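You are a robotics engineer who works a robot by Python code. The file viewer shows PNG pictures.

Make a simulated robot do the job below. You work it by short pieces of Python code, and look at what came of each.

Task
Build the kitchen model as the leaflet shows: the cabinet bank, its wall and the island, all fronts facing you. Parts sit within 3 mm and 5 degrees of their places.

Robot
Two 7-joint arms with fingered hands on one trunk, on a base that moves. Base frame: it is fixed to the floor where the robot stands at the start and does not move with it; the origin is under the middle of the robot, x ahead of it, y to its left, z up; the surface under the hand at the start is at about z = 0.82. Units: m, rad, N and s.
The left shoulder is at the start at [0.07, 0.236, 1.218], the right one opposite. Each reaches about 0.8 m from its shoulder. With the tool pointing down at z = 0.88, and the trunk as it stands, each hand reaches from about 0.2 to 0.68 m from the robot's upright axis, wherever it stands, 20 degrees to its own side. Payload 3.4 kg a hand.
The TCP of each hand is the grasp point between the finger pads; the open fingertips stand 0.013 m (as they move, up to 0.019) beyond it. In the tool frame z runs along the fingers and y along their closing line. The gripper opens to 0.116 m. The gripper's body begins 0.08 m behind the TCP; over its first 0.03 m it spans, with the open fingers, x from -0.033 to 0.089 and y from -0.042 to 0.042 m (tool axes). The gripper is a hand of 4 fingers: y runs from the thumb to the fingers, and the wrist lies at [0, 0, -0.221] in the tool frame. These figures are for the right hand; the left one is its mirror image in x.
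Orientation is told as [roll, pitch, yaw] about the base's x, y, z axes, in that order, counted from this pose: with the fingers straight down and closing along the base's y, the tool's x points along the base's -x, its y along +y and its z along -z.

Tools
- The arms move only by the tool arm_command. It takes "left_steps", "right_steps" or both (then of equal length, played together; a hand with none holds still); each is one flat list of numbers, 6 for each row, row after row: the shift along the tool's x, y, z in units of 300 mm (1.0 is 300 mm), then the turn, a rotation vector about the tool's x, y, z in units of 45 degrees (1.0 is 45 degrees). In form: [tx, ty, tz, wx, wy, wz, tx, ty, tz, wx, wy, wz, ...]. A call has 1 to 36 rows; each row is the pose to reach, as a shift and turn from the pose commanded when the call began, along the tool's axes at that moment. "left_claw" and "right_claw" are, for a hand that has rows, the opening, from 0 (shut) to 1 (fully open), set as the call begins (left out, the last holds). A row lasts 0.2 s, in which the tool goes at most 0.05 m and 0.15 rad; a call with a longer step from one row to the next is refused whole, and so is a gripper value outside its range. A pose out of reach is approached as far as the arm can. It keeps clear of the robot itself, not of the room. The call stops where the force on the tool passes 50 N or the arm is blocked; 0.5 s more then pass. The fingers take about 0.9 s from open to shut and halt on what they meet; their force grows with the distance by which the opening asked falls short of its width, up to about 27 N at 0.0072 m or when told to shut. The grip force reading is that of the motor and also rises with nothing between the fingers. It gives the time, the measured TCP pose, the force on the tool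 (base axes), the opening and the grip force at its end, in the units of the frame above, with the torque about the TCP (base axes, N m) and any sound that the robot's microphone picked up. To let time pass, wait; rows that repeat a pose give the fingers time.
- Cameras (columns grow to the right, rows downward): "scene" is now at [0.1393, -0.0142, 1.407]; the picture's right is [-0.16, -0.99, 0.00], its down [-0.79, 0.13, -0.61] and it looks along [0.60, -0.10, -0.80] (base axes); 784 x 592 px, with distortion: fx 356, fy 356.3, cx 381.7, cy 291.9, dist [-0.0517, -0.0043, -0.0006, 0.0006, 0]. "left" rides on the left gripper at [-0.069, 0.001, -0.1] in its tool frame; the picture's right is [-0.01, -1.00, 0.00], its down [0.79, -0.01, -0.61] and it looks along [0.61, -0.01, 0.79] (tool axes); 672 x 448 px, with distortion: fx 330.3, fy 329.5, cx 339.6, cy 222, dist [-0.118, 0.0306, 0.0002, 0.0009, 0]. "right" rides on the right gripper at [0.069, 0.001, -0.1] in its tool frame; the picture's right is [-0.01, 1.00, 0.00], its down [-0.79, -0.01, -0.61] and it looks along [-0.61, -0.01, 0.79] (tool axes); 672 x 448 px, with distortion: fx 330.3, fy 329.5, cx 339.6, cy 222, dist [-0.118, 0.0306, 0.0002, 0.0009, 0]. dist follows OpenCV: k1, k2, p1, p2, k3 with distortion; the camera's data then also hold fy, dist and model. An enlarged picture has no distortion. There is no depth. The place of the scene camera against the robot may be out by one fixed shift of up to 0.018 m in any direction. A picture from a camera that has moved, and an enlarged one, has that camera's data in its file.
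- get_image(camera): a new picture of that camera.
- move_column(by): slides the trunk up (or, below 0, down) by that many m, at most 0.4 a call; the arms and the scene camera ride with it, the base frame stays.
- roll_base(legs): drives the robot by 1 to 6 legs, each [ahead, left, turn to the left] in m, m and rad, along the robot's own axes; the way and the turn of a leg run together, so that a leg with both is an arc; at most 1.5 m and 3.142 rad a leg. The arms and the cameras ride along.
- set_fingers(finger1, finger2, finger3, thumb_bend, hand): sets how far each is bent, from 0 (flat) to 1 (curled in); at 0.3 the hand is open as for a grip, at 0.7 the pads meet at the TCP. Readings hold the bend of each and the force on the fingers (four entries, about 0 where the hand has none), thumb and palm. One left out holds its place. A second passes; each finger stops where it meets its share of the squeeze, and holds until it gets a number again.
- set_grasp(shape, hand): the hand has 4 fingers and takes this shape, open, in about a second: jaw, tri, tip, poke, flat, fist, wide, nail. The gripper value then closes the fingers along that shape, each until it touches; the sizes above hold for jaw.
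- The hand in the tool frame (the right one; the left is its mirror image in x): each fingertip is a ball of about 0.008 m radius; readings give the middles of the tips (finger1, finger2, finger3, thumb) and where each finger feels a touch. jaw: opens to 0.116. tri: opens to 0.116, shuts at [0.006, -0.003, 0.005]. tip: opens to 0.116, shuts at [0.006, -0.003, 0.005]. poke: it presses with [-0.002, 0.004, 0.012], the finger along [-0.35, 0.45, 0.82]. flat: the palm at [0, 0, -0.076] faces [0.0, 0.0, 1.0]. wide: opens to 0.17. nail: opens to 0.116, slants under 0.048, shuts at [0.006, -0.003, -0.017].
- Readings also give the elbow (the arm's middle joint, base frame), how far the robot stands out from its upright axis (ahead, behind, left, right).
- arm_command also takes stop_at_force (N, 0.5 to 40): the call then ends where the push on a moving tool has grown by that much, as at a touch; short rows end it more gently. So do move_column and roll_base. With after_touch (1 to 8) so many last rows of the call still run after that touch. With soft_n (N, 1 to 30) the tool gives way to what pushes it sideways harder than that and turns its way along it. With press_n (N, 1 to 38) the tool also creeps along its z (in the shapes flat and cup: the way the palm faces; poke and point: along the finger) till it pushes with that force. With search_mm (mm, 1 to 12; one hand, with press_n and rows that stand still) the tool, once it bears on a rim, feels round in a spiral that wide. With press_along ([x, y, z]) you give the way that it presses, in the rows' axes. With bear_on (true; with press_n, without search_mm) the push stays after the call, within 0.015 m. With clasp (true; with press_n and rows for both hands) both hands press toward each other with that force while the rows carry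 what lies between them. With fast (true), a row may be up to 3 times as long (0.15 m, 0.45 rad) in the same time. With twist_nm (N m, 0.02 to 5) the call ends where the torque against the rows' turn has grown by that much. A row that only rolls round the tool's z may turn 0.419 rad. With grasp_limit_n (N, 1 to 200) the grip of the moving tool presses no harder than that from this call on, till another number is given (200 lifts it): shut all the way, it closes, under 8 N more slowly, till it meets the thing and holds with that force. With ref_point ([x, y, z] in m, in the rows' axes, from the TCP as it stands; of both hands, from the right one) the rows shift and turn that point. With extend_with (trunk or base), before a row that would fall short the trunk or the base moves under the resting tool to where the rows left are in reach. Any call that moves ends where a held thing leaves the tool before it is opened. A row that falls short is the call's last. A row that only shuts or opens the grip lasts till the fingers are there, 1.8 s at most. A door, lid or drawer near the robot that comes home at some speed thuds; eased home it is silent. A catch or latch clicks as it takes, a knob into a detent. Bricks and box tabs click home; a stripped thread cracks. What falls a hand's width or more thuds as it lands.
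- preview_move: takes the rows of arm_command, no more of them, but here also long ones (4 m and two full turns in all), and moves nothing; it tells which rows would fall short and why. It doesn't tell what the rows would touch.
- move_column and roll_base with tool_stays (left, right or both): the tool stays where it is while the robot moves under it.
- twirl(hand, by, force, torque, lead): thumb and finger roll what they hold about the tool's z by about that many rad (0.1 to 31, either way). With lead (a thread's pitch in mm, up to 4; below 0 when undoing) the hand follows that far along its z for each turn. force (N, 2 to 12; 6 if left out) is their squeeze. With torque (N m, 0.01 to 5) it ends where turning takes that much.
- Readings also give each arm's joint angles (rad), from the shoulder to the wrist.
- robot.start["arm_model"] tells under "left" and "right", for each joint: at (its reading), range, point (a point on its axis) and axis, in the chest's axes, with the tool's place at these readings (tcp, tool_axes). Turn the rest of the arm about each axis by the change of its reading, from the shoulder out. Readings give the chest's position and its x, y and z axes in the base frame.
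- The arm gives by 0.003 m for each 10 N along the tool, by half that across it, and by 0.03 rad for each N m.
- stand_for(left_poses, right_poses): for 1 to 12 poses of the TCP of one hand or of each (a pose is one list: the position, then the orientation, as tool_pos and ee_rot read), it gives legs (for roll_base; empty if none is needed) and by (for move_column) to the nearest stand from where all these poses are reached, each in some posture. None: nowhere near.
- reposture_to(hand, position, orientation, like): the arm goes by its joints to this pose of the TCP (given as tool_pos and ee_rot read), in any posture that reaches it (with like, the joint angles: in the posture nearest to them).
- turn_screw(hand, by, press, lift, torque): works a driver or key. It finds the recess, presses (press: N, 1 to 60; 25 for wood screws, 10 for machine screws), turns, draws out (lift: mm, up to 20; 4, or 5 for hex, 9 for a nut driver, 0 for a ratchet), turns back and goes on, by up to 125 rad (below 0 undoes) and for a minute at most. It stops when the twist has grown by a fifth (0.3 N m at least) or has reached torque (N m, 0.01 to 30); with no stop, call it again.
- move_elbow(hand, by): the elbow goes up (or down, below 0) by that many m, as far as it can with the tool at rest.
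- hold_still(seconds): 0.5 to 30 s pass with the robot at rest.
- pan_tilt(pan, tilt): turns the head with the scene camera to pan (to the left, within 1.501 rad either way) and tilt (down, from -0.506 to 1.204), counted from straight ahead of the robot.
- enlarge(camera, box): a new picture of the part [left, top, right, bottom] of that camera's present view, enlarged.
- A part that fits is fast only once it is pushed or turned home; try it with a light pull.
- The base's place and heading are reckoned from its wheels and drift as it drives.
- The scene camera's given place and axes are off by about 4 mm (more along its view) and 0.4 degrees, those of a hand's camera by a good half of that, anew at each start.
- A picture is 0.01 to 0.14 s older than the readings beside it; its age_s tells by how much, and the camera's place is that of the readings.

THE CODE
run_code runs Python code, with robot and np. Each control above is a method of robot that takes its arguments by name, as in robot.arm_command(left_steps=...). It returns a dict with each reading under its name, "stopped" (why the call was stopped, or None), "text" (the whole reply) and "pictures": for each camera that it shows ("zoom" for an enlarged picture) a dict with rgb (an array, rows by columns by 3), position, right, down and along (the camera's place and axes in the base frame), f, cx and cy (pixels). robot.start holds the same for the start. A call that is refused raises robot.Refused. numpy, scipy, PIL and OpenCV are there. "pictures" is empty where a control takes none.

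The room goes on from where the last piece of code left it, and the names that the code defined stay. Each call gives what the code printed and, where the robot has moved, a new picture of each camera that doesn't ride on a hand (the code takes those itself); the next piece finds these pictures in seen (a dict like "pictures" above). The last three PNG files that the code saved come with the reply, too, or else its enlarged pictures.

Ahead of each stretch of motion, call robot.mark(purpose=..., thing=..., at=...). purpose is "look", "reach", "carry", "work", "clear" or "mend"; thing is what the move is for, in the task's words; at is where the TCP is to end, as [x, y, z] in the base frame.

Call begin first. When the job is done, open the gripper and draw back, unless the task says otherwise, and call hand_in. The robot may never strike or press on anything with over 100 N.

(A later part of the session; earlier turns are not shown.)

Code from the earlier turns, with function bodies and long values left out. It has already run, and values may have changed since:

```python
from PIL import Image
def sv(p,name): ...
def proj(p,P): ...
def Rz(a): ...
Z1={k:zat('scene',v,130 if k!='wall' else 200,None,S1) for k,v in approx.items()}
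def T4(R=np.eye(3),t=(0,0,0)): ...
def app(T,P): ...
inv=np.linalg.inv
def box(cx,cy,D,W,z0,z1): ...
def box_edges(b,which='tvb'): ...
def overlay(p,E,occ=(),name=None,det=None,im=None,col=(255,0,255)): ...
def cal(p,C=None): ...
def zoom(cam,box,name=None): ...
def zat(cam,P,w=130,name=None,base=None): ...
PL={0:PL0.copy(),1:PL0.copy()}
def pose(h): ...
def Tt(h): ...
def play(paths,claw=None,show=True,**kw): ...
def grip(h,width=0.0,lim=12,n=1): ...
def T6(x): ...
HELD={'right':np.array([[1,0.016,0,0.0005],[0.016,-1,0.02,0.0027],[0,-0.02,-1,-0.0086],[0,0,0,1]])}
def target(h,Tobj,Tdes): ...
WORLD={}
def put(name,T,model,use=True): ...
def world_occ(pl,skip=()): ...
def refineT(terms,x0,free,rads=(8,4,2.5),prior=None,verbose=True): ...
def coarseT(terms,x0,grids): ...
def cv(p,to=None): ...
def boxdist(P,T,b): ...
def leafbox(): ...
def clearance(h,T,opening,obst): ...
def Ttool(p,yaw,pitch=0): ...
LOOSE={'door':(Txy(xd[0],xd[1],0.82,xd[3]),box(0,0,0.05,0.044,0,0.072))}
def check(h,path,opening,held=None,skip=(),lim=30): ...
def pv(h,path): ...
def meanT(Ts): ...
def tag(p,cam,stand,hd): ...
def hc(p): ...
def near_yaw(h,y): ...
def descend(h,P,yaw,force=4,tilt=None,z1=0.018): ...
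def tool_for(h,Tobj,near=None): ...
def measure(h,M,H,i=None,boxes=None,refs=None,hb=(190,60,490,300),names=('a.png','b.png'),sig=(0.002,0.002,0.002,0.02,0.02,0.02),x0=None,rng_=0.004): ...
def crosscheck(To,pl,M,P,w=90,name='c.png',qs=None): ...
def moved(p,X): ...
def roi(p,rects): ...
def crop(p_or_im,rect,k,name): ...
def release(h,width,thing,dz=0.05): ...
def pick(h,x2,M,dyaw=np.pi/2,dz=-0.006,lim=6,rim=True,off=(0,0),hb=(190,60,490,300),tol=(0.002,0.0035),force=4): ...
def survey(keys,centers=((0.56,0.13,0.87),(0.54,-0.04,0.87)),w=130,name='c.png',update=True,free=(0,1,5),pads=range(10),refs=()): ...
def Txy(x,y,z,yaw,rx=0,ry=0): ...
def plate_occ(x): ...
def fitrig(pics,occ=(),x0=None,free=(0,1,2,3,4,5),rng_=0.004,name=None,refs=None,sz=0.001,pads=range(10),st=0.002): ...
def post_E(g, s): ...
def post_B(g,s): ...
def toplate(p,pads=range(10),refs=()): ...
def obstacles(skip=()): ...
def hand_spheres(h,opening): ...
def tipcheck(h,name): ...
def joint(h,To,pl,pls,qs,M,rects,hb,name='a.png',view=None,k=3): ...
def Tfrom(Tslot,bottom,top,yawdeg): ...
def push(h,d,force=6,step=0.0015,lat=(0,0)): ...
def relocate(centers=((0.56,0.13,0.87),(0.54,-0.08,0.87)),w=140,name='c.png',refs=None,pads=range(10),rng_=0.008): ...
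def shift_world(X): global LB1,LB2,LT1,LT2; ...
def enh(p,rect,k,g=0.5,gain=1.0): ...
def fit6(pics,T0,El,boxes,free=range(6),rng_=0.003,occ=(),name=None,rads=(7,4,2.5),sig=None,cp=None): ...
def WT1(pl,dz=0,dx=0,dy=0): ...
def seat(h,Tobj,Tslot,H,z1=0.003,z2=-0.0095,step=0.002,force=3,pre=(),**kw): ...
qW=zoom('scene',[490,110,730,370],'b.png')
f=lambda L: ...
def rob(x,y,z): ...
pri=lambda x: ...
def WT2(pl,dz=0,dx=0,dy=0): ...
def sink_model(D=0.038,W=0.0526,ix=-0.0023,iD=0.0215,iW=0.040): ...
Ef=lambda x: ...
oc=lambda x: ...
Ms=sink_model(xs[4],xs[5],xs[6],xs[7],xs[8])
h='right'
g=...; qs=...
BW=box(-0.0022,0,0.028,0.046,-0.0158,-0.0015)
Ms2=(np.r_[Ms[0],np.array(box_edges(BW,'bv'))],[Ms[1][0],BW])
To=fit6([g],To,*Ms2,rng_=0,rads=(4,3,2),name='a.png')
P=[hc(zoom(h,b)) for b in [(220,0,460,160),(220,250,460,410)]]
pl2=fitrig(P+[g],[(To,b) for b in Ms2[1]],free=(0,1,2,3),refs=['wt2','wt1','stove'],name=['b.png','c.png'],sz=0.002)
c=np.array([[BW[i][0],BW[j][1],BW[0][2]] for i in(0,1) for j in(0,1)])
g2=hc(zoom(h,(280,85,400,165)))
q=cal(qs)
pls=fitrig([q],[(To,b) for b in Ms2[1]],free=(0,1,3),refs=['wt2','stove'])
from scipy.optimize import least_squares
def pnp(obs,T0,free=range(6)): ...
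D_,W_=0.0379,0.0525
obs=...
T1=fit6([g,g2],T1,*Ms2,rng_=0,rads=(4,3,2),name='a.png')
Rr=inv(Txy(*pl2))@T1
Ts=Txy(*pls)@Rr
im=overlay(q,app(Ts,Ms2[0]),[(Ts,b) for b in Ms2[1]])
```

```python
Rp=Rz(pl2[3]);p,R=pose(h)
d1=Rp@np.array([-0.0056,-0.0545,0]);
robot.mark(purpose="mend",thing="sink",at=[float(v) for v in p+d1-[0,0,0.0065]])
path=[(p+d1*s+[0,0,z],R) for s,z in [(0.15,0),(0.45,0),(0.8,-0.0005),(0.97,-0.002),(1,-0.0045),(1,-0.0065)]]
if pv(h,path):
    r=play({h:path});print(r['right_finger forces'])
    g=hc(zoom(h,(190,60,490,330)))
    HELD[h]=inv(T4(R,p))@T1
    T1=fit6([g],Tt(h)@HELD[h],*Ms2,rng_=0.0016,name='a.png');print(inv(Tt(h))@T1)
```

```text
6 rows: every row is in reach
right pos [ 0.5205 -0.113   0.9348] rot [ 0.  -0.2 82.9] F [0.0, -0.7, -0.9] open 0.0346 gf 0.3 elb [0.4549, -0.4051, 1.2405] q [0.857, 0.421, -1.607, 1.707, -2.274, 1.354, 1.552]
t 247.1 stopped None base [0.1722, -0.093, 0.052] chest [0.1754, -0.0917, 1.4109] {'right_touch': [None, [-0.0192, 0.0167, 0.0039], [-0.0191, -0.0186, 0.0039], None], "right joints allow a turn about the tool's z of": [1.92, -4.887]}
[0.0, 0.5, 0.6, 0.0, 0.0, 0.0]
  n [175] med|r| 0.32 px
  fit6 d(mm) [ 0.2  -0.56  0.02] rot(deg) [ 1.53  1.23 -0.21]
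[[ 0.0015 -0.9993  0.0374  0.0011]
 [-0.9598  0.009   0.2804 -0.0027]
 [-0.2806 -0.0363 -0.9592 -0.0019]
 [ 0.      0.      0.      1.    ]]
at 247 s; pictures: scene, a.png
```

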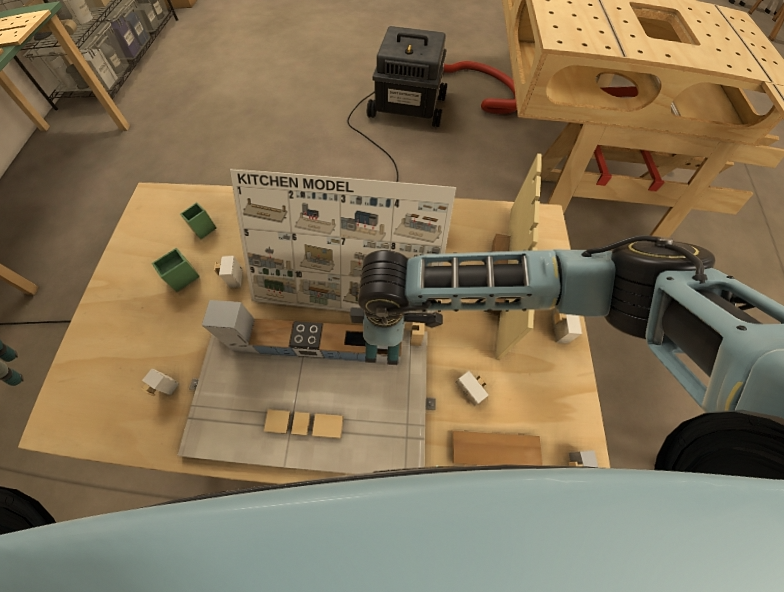

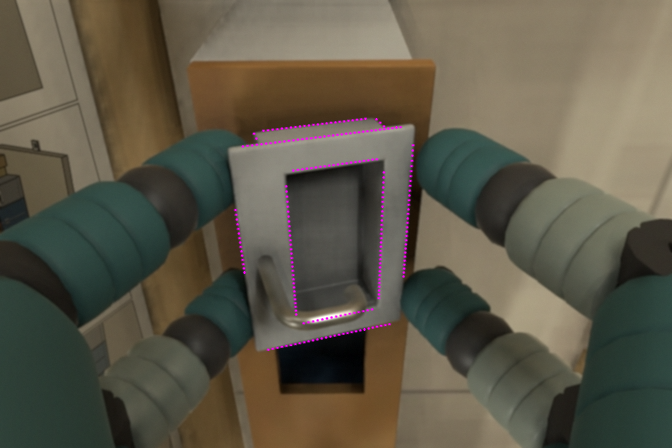

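```python
p,R=pose(h);d=R@np.array([0,-0.006,0])
r=play({h:[(p,R),(p+d*0.5,R),(p+d,R)]},{h:0.050})
g=hc(zoom(h,(190,60,490,330)))
T0=Txy(*pl2)@T4(t=(0,-0.1435,0.0677+0.0158))
T1=fit6([g],T0,*Ms2,free=(0,1,2,5),rng_=0.005,name='a.png');print(inv(Tt(h))@T1,r['right_fingertips'])
```

```text
right pos [ 0.5264 -0.1134  0.935 ] rot [ 0.  -0.1 83. ] F [0.5, 0.1, -0.4] open 0.05 gf 0.1 elb [0.4581, -0.4011, 1.2371] q [0.862, 0.417, -1.6, 1.689, -2.265, 1.351, 1.536]
t 248.7 stopped None base [0.1722, -0.093, 0.052] chest [0.1756, -0.0917, 1.4109] {"right joints allow a turn about the tool's z of": [1.92, -4.887]}
  n [202] med|r| 0.61 px
  fit6 d(mm) [-1.76  0.47  1.73] rot(deg) [0.   0.   0.73]
[[-0.0077 -1.     -0.001   0.001 ]
 [-1.      0.0077  0.     -0.0004]
 [ 0.      0.001  -1.      0.0024]
 [ 0.      0.      0.      1.    ]] [[0.0193, 0.0332, 0.005], [-0.0194, 0.0337, 0.0054], [-0.0187, -0.0336, 0.0049], [0.0189, -0.0327, 0.004]]
at 249 s; pictures: scene, a.png
```

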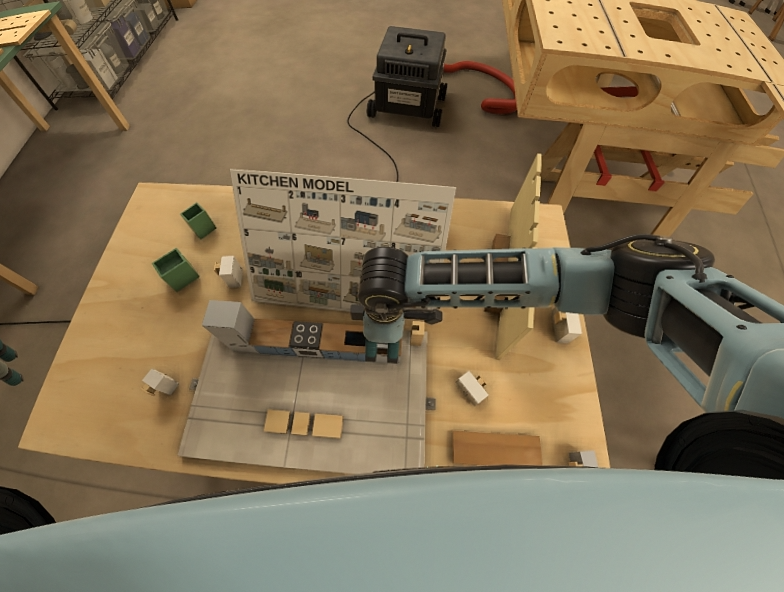

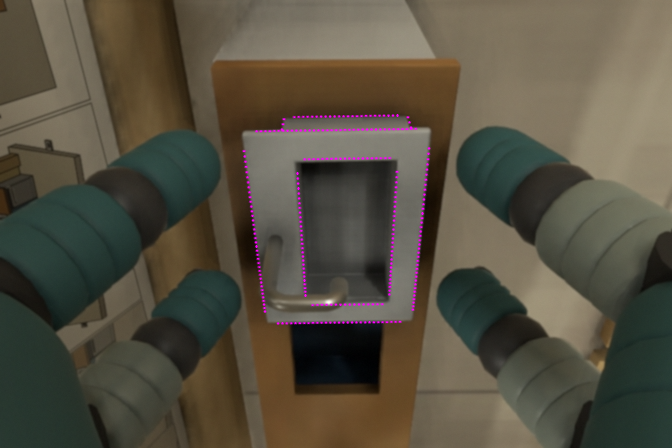

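```python
r=grip(h,0.0358,3,n=1)
g=hc(zoom(h,(190,60,490,330)))
T1=fit6([g],T1,*Ms2,rng_=0.0012,name='a.png',sig=(0.003,0.003,0.002,0.03,0.03,0.03));HELD[h]=inv(Tt(h))@T1;print(HELD[h])
o=WORLD['wt2']
Tw=fit6([g],Txy(*pl2)@o['T'],o['E'],o['B'],free=(0,1,2,5),rng_=0.002,occ=[(T1,b) for b in Ms2[1]],name='b.png')
Rr=o['T']@inv(Tw)@T1;print(Rr);print((app(Rr,c)-[-0.0021,-0.0917,0.0677])*1000)
q=cal(zat('scene',T1[:3,3]+[0,0.02,0],80))
pls=fitrig([q],[(T1,b) for b in Ms2[1]],free=(0,1,3),refs=['wt2','stove'])
Ts=Txy(*pls)@Rr
im=overlay(q,app(Ts,Ms2[0]),[(Ts,b) for b in Ms2[1]],'c.png')
```

```text
right pos [ 0.5265 -0.1135  0.9351] rot [-0.1 -0.2 82.8] F [-0.7, 0.4, -0.3] open 0.0368 gf 2.7 elb [0.4581, -0.4011, 1.2371] q [0.862, 0.417, -1.6, 1.689, -2.265, 1.351, 1.536]
t 249.7 stopped None base [0.1722, -0.093, 0.052] chest [0.1755, -0.0917, 1.4109] {'left_mean force': [0.06, 0.27, -0.24], 'right_mean force': [0.08, 0.07, 0.27], 'right_touch': [[0.0188, 0.0189, 0.0039], [-0.0193, 0.0191, 0.0043], [-0.0189, -0.0185, 0.003], [0.0188, -0.0184, 0.0035]], "right joints allow a turn about the tool's z of": [1.92, -4.887]}
[1.5, 1.9, 1.9, 0.0, 1.6, 0.0] [[0.0184, 0.0249, 0.0054], [-0.0191, 0.0265, 0.0042], [-0.0194, -0.0261, 0.0037], [0.0186, -0.026, 0.0046]]
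  n [172] med|r| 0.46 px
  fit6 d(mm) [ 0.26  0.03 -0.06] rot(deg) [ 0.77  0.03 -0.47]
[[-0.0014 -1.      0.0095  0.0009]
 [-1.      0.0014 -0.0017 -0.0006]
 [ 0.0017 -0.0095 -1.      0.0026]
 [ 0.      0.      0.      1.    ]]
  n [149] med|r| 0.12 px
  fit6 d(mm) [-0.07  0.01  0.89] rot(deg) [0.   0.   0.18]
[[ 1.     -0.0014  0.0007 -0.0016]
 [ 0.0014  0.9999 -0.0135 -0.143 ]
 [-0.0006  0.0135  0.9999  0.0843]
 [ 0.      0.      0.      1.    ]]
[[-15.6376 -74.1194   0.4758]
 [-15.7021 -28.1236   1.0955]
 [ 12.3624 -74.0798   0.4577]
 [ 12.2979 -28.0841   1.0774]]
  n [0, 257] med [None, 0.28]
  rig d(mm,mrad) [ 0.1  -0.08  0.   -2.11  0.    0.  ]
at 250 s; pictures: scene, a.png, b.png, c.png
```

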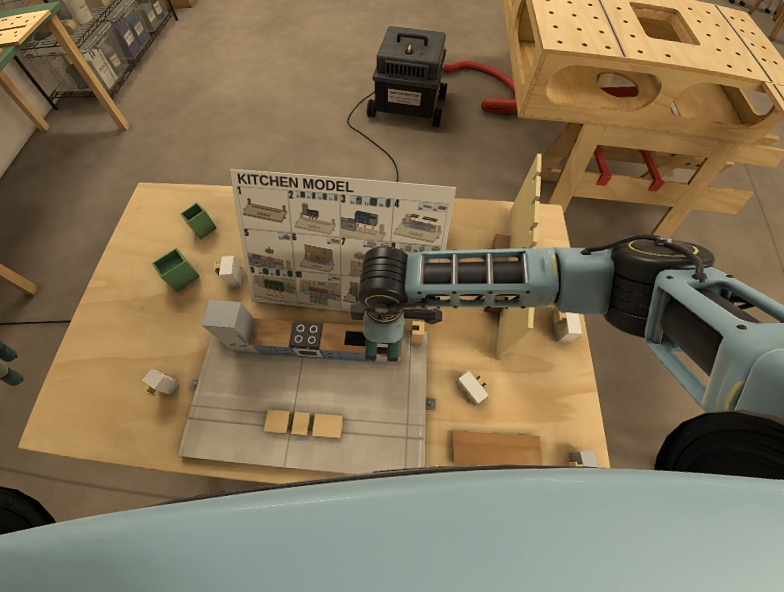

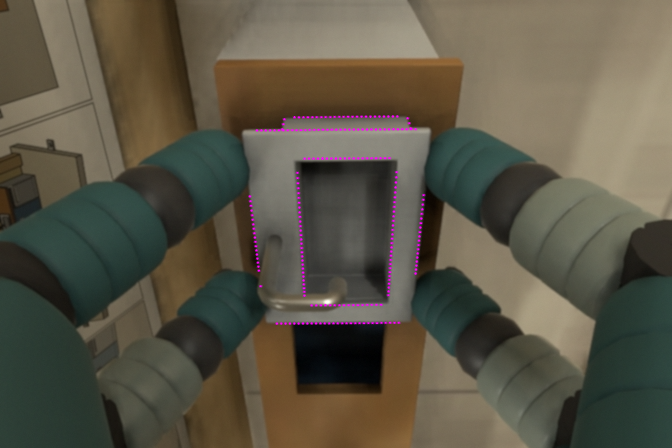

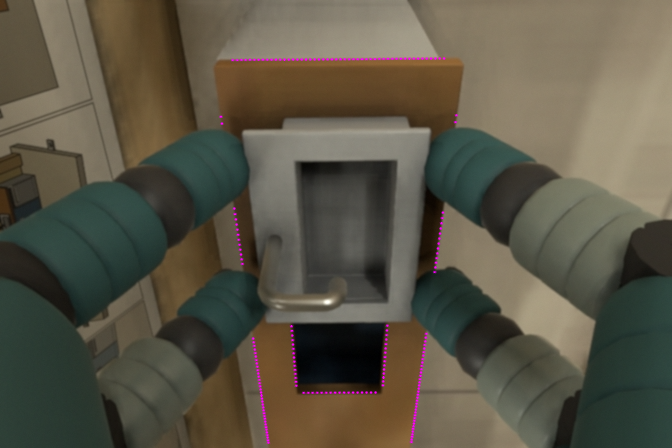

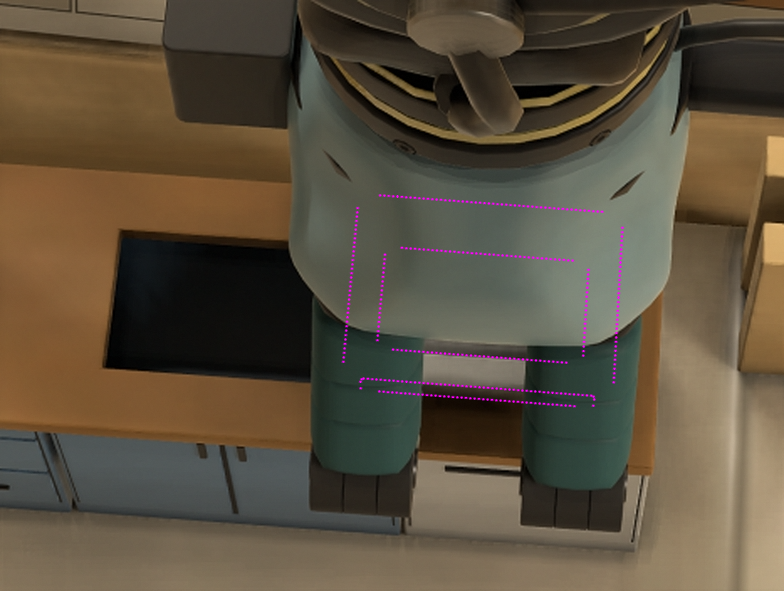

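```python
p,R=pose(h);d1=Rp@np.array([0.00167,0.0507,0])
robot.mark(purpose="carry",thing="sink",at=[float(v) for v in p+d1-[0,0,0.006]])
path=[(p+d1*s+[0,0,z],R) for s,z in [(0.0,0.003),(0.25,0.004),(0.65,0.004),(0.93,0.003),(1,0.0025)]]
r=play({h:path});print(r['right_finger forces'])
def sinkmeas():
    g=hc(zoom(h,(190,60,490,330)));g2=hc(zoom(h,(280,85,400,165)));g3=hc(zoom(h,(220,250,460,410)))
    T1=fit6([g,g2],Tt(h)@HELD[h],*Ms2,rng_=0.0012,sig=(0.003,0.003,0.002,0.1,0.1,0.03));HELD[h]=inv(Tt(h))@T1;print(HELD[h])
    Tw_=fit6([g,g2,g3],Tw,o['E'],o['B'],free=(0,1,2,5),rng_=0.002,occ=[(T1,b) for b in Ms2[1]])
    for gg,nm in((g,'a.png'),(g2,'b.png')):
        im=overlay(gg,app(T1,Ms2[0]),[(T1,b) for b in Ms2[1]]);overlay(gg,app(Tw_,o['E']),[(T1,b) for b in Ms2[1]],nm,im=im,col=(0,255,0))
    Rr=o['T']@inv(Tw_)@T1;print(Rr);print((app(Rr,c)-[-0.0021,-0.0917,0.0677])*1000)
    q=cal(zat('scene',T1[:3,3],80))
    pls=fitrig([q],[(T1,b) for b in Ms2[1]],free=(0,1,3),refs=['wt2','stove'])
    Ts=Txy(*pls)@Rr
    crop(overlay(q,app(Ts,Ms2[0]),[(Ts,b) for b in Ms2[1]]),(270,250,600,470),2.5,'c.png')
    return T1,Tw_,Rr
T1,Tw,Rr=sinkmeas()
```

```text
right pos [ 0.5348 -0.0632  0.9371] rot [-0.1 -0.2 82.8] F [0.0, 0.1, 0.2] open 0.0364 gf 2.0 elb [0.4628, -0.3529, 1.2348] q [0.871, 0.239, -1.587, 1.529, -2.251, 1.375, 1.538]
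t 251.3 stopped None base [0.1722, -0.093, 0.052] chest [0.1755, -0.0916, 1.4109] {'right_touch': [[0.0191, 0.019, 0.005], [-0.0189, 0.0194, 0.0052], [-0.0188, -0.019, 0.0045], [0.0192, -0.0192, 0.0044]], "right joints allow a turn about the tool's z of": [1.92, -4.712]}
[1.0, 1.1, 1.0, 0.0, 1.0, 0.0]
  n [184, 197] med|r| 0.24 px
  fit6 d(mm) [-0.15  0.34 -0.69] rot(deg) [-0.81  0.34  0.27]
[[-0.0062 -1.     -0.0046  0.0006]
 [-1.      0.0062 -0.0075 -0.0004]
 [ 0.0076  0.0046 -1.      0.0032]
 [ 0.      0.      0.      1.    ]]
  n [143, 71, 76] med|r| 0.30 px
  fit6 d(mm) [0.3  0.9  0.08] rot(deg) [0.   0.   0.01]
[[ 1.     -0.006   0.0065 -0.    ]
 [ 0.006   1.      0.0006 -0.0926]
 [-0.0065 -0.0006  1.      0.0855]
 [ 0.      0.      0.      1.    ]]
[[-14.0931 -24.0292   2.1325]
 [-14.3708  21.9699   2.1062]
 [ 13.9058 -23.8603   1.9498]
 [ 13.6281  22.1389   1.9234]]
  n [0, 236] med [None, 0.36]
  rig d(mm,mrad) [-0.02  0.31  0.    0.57  0.    0.  ]
at 251 s; pictures: scene, a.png, b.png, c.png
```

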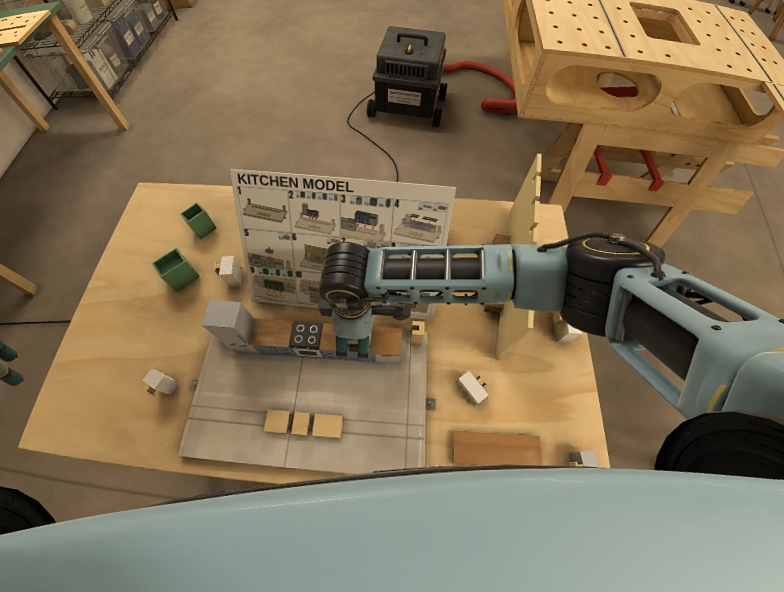

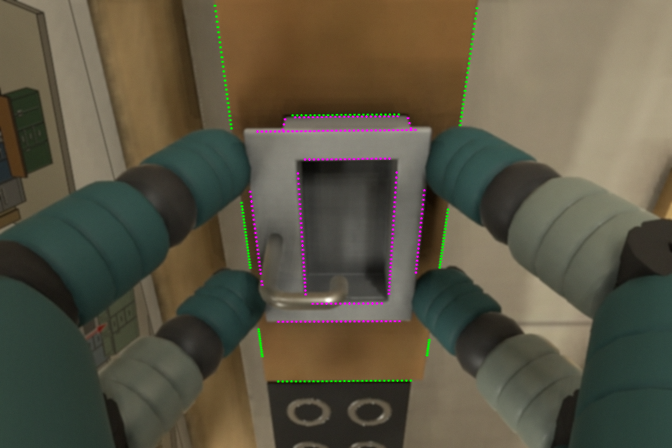

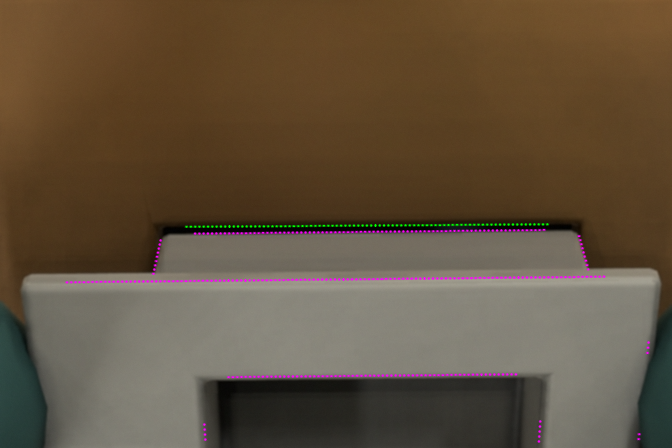

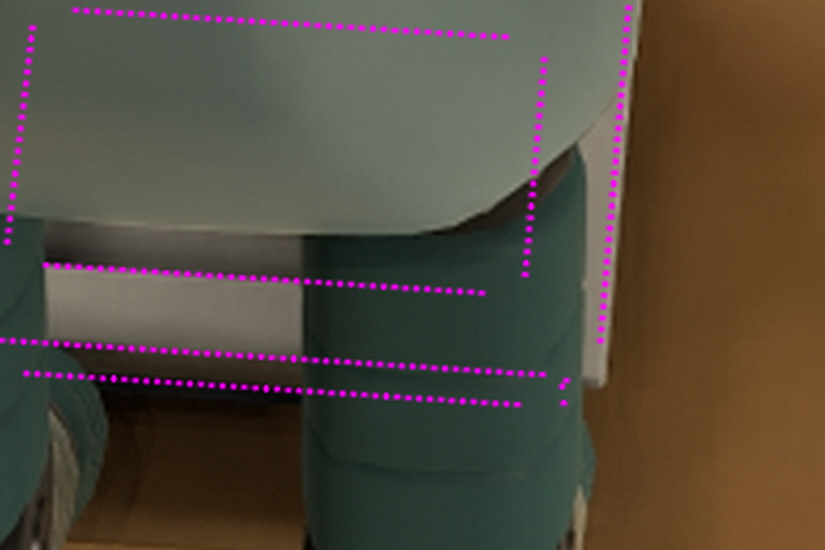

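```python
p,R=pose(h);d1=Rp@np.array([0.0002,0.0010,0])
path=[(p+d1*s+[0,0,z],R) for s,z in [(1.0,-0.0005),(1,-0.002),(1,-0.004)]]
r=play({h:path});print(r['right_finger forces'])
T1,Tw,Rr=sinkmeas()
```

```text
right pos [ 0.5356 -0.0628  0.9324] rot [-0.1 -0.2 82.8] F [-0.4, -0.8, 0.2] open 0.0376 gf 2.8 elb [0.4651, -0.3519, 1.2356] q [0.867, 0.232, -1.588, 1.511, -2.255, 1.365, 1.531]
t 252.6 stopped None base [0.1722, -0.093, 0.052] chest [0.1754, -0.0915, 1.4109] {'right_touch': [[0.019, 0.0192, 0.004], [-0.019, 0.0198, 0.0034], [-0.0196, -0.0189, 0.0044], [0.0193, -0.0189, 0.0051]], "right joints allow a turn about the tool's z of": [1.92, -4.712]}
[1.4, 1.6, 1.6, 0.1, 1.2, 0.0]
  n [139, 254] med|r| 0.33 px
  fit6 d(mm) [ 0.22 -0.95  3.39] rot(deg) [ 0.16 -1.44 -0.43]
[[ 0.0013 -1.     -0.0017  0.0015]
 [-0.9998 -0.0013  0.0176 -0.0007]
 [-0.0176  0.0017 -0.9998 -0.0001]
 [ 0.      0.      0.      1.    ]]
  n [144, 73, 80] med|r| 0.26 px
  fit6 d(mm) [ 0.05 -0.28 -0.55] rot(deg) [ 0.  0. -0.]
[[ 0.9998  0.0014 -0.0186  0.0009]
 [-0.0015  1.     -0.0023 -0.0928]
 [ 0.0186  0.0023  0.9998  0.0848]
 [ 0.      0.      0.      1.    ]]
[[-12.9227 -24.031    0.9083]
 [-12.8565  21.9689   1.0148]
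 [ 15.0725 -24.0724   1.4279]
 [ 15.1386  21.9274   1.5343]]
  n [0, 242] med [None, 0.45]
  rig d(mm,mrad) [-0.03  0.18  0.    0.36  0.    0.  ]
at 253 s; pictures: scene, a.png, b.png, c.png
```

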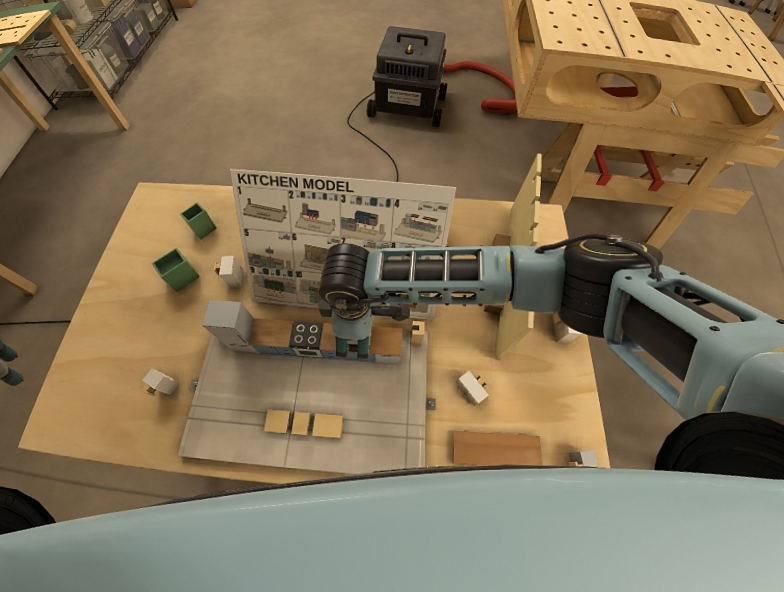

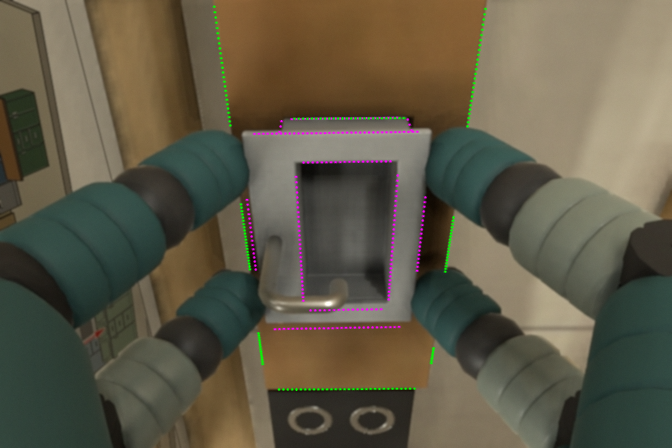

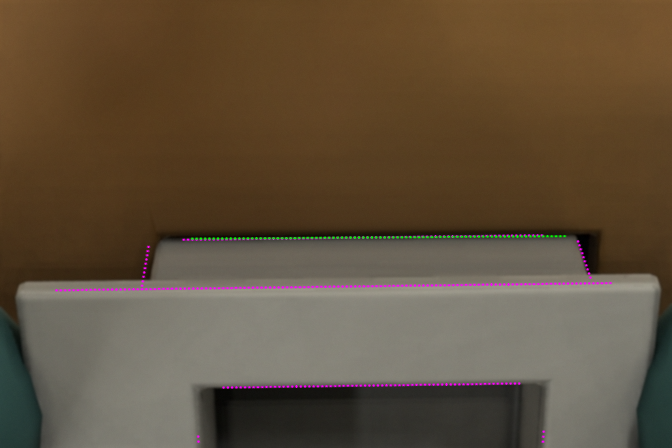

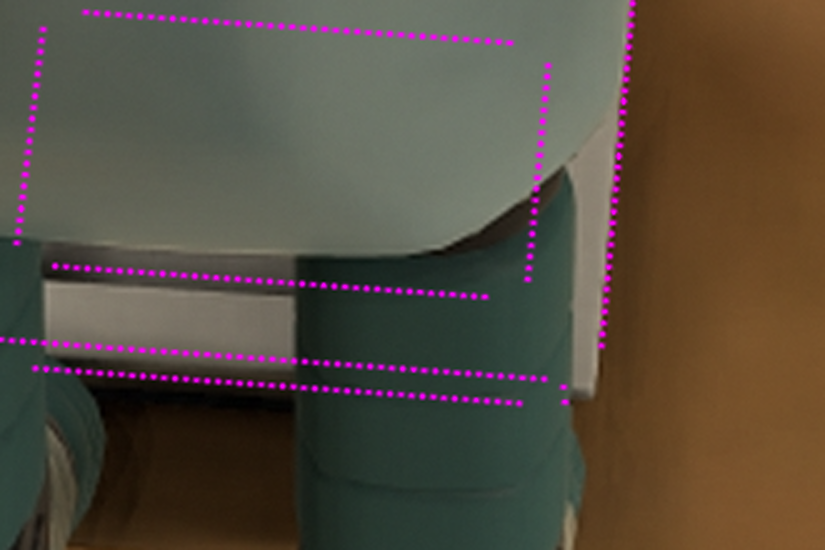

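```python
g=hc(zoom(h,(190,60,490,330)));g2=hc(zoom(h,(280,85,400,165)));g4=hc(zoom(h,(280,210,400,290)))
Mr=(Ms[0],Ms2[1])
H0=T4(np.array([[-0.0062,-1,0],[-1,0.0062,0],[0,0,-1.]]),(0.0008,-0.0005,0.0026))
T1=fit6([g,g2,g4],Tt(h)@H0,*Mr,rng_=0,rads=(6,4,2.5),sig=(0.003,0.003,0.002,0.1,0.1,0.03));HELD[h]=inv(Tt(h))@T1;print(HELD[h])
Rr=o['T']@inv(Tw)@T1;print((app(Rr,c)-[-0.0021,-0.0917,0.0677])*1000)
overlay(g4,app(T1,Ms[0]),[],'a.png')
Image.fromarray(enh(g2['rgb']) if False else np.clip(g2['rgb'].astype(float)*1.8,0,255).astype(np.uint8)).save('b.png')
q=zat('scene',T1[:3,3],50);Image.fromarray(np.clip(q['rgb'].astype(float)*1.8,0,255).astype(np.uint8)).save('c.png')
```

```text
n [148, 115, 205] med|r| 0.33 px
  fit6 d(mm) [-0.09 -0.54  0.82] rot(deg) [-0.73  0.01  0.01]
[[-0.0063 -0.9999 -0.0128  0.0013]
 [-1.      0.0063 -0.0001 -0.0004]
 [ 0.0002  0.0128 -0.9999  0.0018]
 [ 0.      0.      0.      1.    ]]
[[-13.3098 -24.1698  -0.483 ]
 [-13.5937  21.8284  -0.8875]
 [ 14.6902 -23.9968  -0.4607]
 [ 14.4063  22.0014  -0.8652]]
at 253 s; pictures: a.png, b.png, c.png
```

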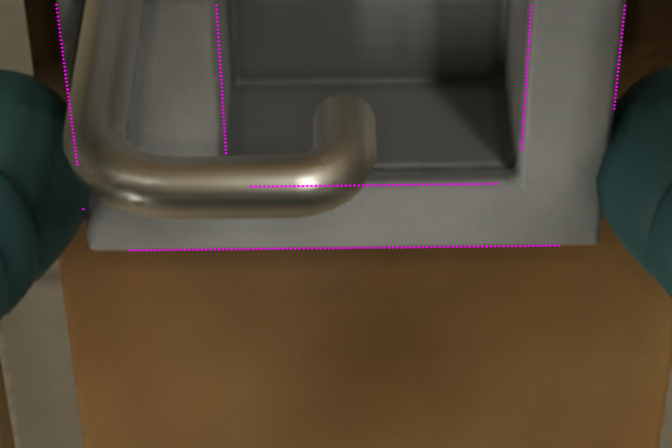

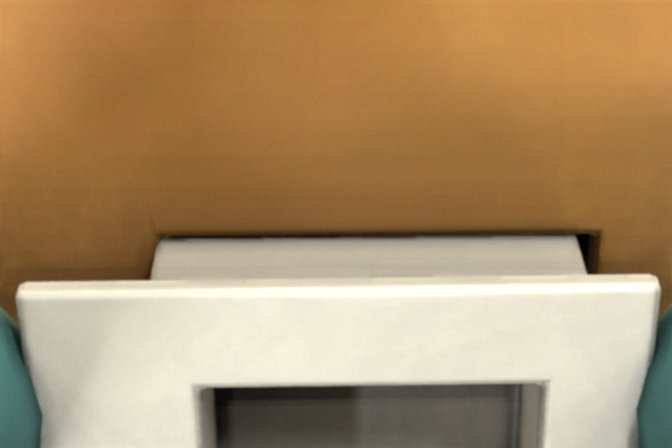

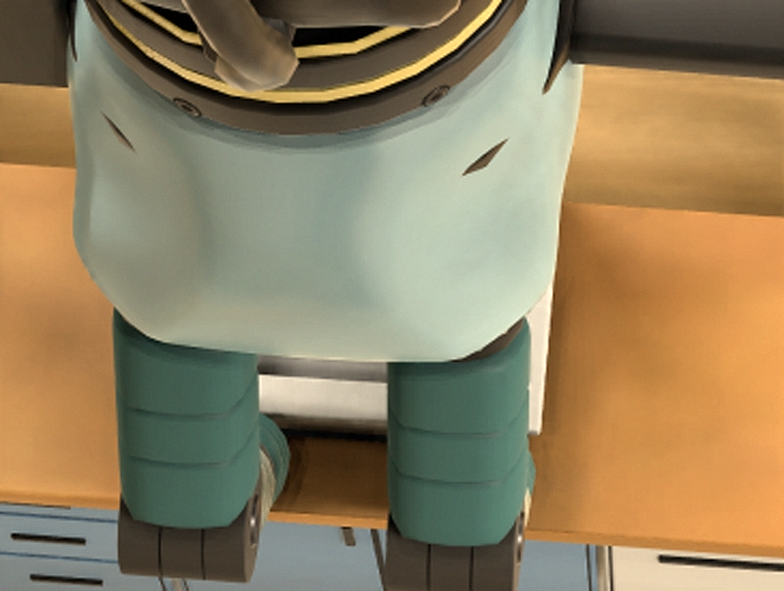

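```python
p,R=pose(h);d1=Rp@np.array([-0.0009,0.0005,0])
path=[(p+d1*s+[0,0,z],R) for s,z in [(1.0,0.0004),(1,0.0004),(1,-0.001),(1,-0.002)]]
r=play({h:path});print(r['right_finger forces'])
def sinkmeas():
    g=hc(zoom(h,(190,60,490,330)));g2=hc(zoom(h,(280,85,400,165)));g4=hc(zoom(h,(280,210,400,290)))
    T1=fit6([g,g2,g4],Tt(h)@HELD[h],*Mr,rng_=0,rads=(6,4,2.5),sig=(0.003,0.003,0.002,0.1,0.1,0.03));HELD[h]=inv(Tt(h))@T1;print(HELD[h])
    Tw_=fit6([g,g2],Tw,o['E'],o['B'],free=(0,1,2,5),rng_=0.002,occ=[(T1,b) for b in Ms2[1]])
    Rr=o['T']@inv(Tw_)@T1;print((app(Rr,c)-[-0.0021,-0.0917,0.0677])*1000)
    overlay(g,app(T1,Ms[0]),[],'a.png')
    Image.fromarray(np.clip(g2['rgb'].astype(float)*1.8,0,255).astype(np.uint8)).save('b.png')
    return T1,Tw_,Rr
T1,Tw,Rr=sinkmeas()
```

```text
right pos [ 0.5343 -0.0624  0.9318] rot [-0.1 -0.2 82.8] F [0.6, -0.5, -0.8] open 0.0368 gf 2.9 elb [0.4623, -0.3495, 1.2326] q [0.864, 0.232, -1.59, 1.51, -2.258, 1.363, 1.532]
t 253.7 stopped None base [0.1722, -0.093, 0.052] chest [0.1756, -0.0914, 1.4109] {'right_touch': [[0.0192, 0.0196, 0.0035], [-0.0188, 0.0195, 0.004], [-0.0193, -0.0189, 0.0045], [0.0193, -0.019, 0.0038]], "right joints allow a turn about the tool's z of": [1.92, -4.712]}
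[1.6, 1.7, 1.9, 0.0, 1.5, 0.0]
  n [145, 117, 189] med|r| 0.34 px
  fit6 d(mm) [ 0.03 -0.4   0.56] rot(deg) [-0.05  0.29  0.18]
[[-0.0093 -0.9999 -0.0138  0.0017]
 [-1.      0.0094 -0.0051 -0.0004]
 [ 0.0053  0.0137 -0.9999  0.0012]
 [ 0.      0.      0.      1.    ]]
  n [122, 0] med|r| 0.18 px
  fit6 d(mm) [-0.37  0.42  0.16] rot(deg) [0. 0. 0.]
[[-14.2516 -24.8108  -0.5791]
 [-14.674   21.1859  -1.0263]
 [ 13.7475 -24.5549  -0.6976]
 [ 13.3251  21.4419  -1.1448]]
at 254 s; pictures: scene, a.png, b.png
```

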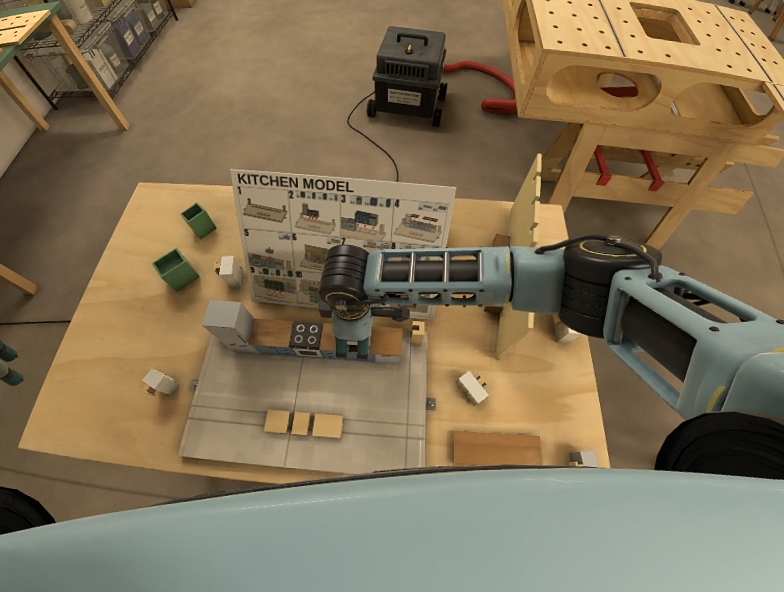

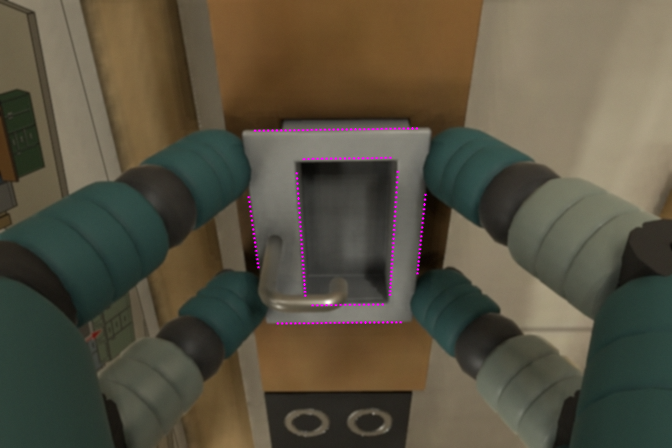

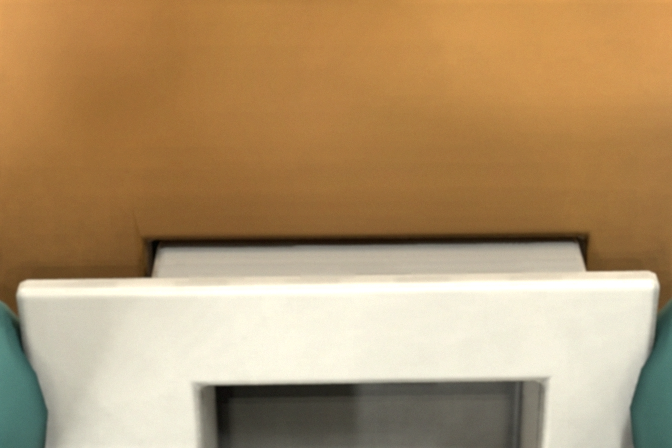

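```python
p,R=pose(h)
path=[(p+[0,0,z],R) for z in (-0.0012,-0.0024,-0.0035)]
r=play({h:path},stop_at_force=3);print(r['right_finger forces'])
T1,Tw,Rr=sinkmeas()
```

```text
right pos [ 0.535  -0.0627  0.9293] rot [-0.1 -0.2 82.8] F [-0.3, -0.6, 1.3] open 0.0368 gf 3.2 elb [0.4627, -0.3519, 1.2322] q [0.86, 0.227, -1.593, 1.497, -2.26, 1.354, 1.529]
t 254.6 stopped None base [0.1722, -0.093, 0.052] chest [0.1754, -0.0914, 1.411] {'right_touch': [[0.0218, 0.0233, 0.009], [-0.0194, 0.0194, 0.0039], [-0.0199, -0.0187, 0.0037], [0.0194, -0.019, 0.0045]], "right joints allow a turn about the tool's z of": [1.92, -4.712]}
[3.4, 1.6, 2.1, 0.0, 1.6, 0.0]
  n [134, 118, 177] med|r| 0.29 px
  fit6 d(mm) [ 0.02 -0.08  0.13] rot(deg) [-0.04 -0.1  -0.09]
[[-0.0078 -0.9999 -0.0145  0.0018]
 [-1.      0.0078 -0.0033 -0.0005]
 [ 0.0034  0.0145 -0.9999  0.0011]
 [ 0.      0.      0.      1.    ]]
  n [127, 0] med|r| 0.25 px
  fit6 d(mm) [ 0.82 -0.56  0.9 ] rot(deg) [0.   0.   0.08]
[[-14.3531 -24.5125  -3.8583]
 [-14.6378  21.485   -4.3404]
 [ 13.6468 -24.3399  -3.9259]
 [ 13.3621  21.6576  -4.408 ]]
at 255 s; pictures: scene, a.png, b.png
```

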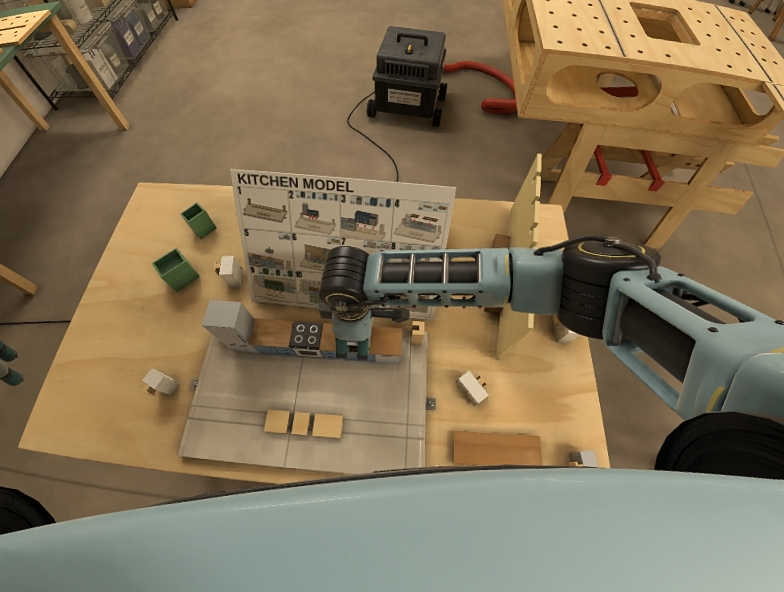

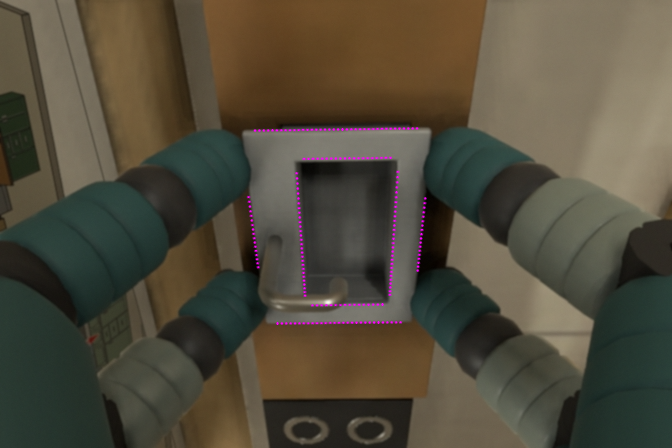

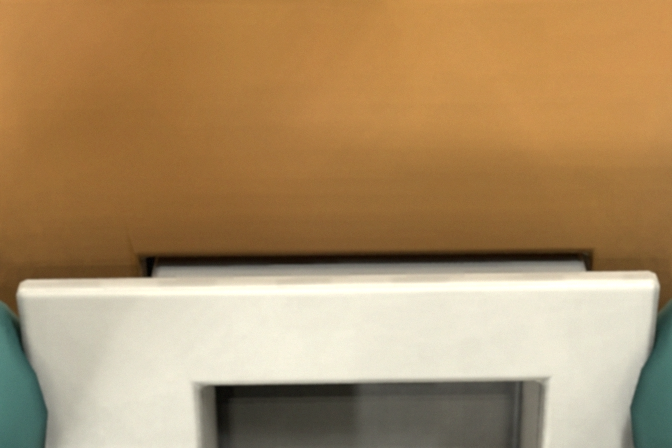

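```python
r=release(h,0.054,"sink")
g=hc(zoom(h,(190,60,490,330)))
T0=Tw@inv(o['T'])@T4(t=(0,-0.0917,0.0677+0.0015))
overlay(g,app(T0,Ms[0]),[],'a.png')
T1=fit6([g],T0,*Mr,rng_=0.0012,rads=(6,4,2.5),sig=(0.003,0.003,0.003,0.1,0.1,0.03))
q=zat('scene',T1[:3,3],60);Image.fromarray(np.clip(q['rgb'].astype(float)*1.5,0,255).astype(np.uint8)).save('c.png')
```

```text
n [174] med|r| 0.25 px
  fit6 d(mm) [ 0.3  -0.84  0.19] rot(deg) [-0.45  0.07  0.4 ]
at 256 s; pictures: scene, a.png, c.png
```

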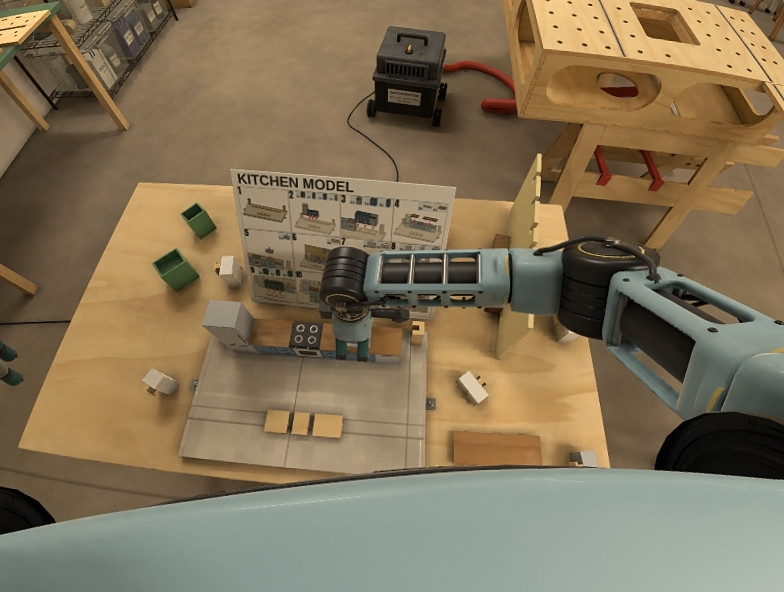

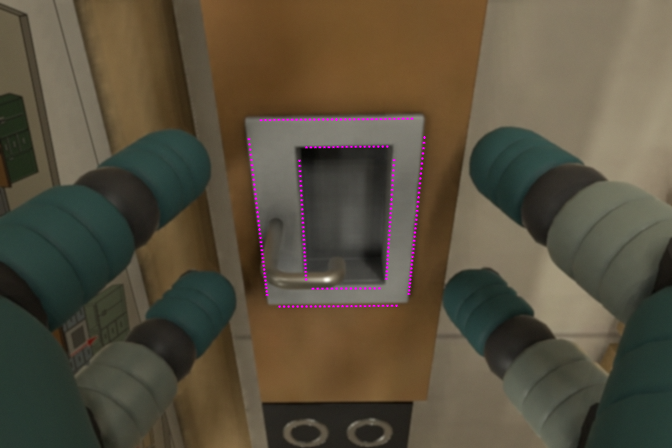

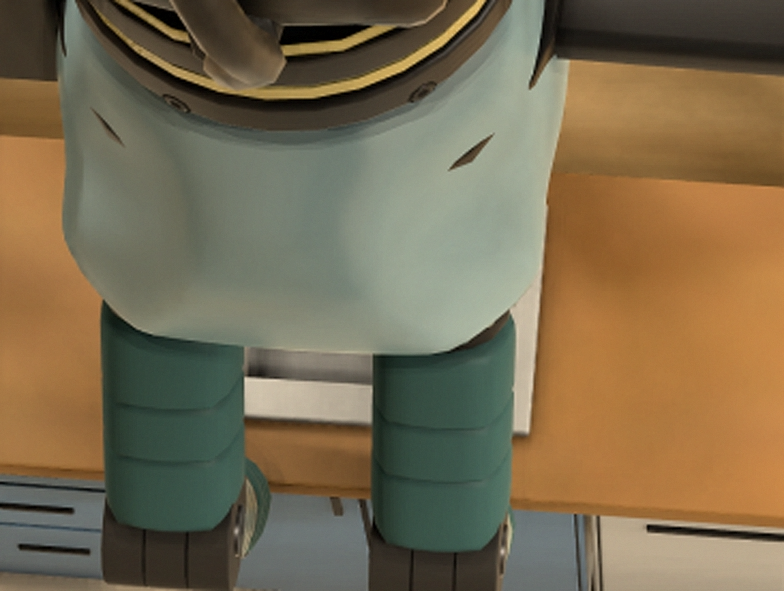

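```python
put('sink',T4(t=(0,-0.0917,0.0692)),(Ms[0],[box(0,0,0.038,0.0526,-0.0015,0),box(0.007,0,0.02,0.004,0,0.024)]),use=False)
allp={}
for k,v in list(globals().items()):
    if isinstance(v,dict) and 'rgb' in v: allp[k]=v
    elif isinstance(v,dict):
        for kk,vv in v.items():
            if isinstance(vv,dict) and 'rgb' in vv: allp[f'{k}[{kk}]']=vv
    elif isinstance(v,list):
        for kk,vv in enumerate(v):
            if isinstance(vv,dict) and 'rgb' in vv: allp[f'{k}[{kk}]']=vv
Wp=app(LOOSE['wall'][0],np.array([[0,y,z] for y in(-0.21,0,0.21) for z in (0,0.2)]))
for k,v in allp.items():
    if 'stand' not in v or v['stand'] not in PL: continue
    try:
        uv=proj(cv(v),Wp);H_,W_=v['rgb'].shape[:2];n=((uv[:,0]>0)&(uv[:,0]<W_)&(uv[:,1]>0)&(uv[:,1]<H_)).sum()
        if n>0:print(k,v['cam'],v['stand'],int(v['f']),n,np.round(v['position'],2))
    except Exception as e: pass
sv(qW,'a.png');print(Z1.keys())
```

```text
Traceback (most recent call last):
  File "code139", line 6, in <module>
    for kk,vv in v.items():
                 ~~~~~~~^^
RuntimeError: dictionary changed size during iteration
at 256 s; pictures: none, as the robot has not moved
```

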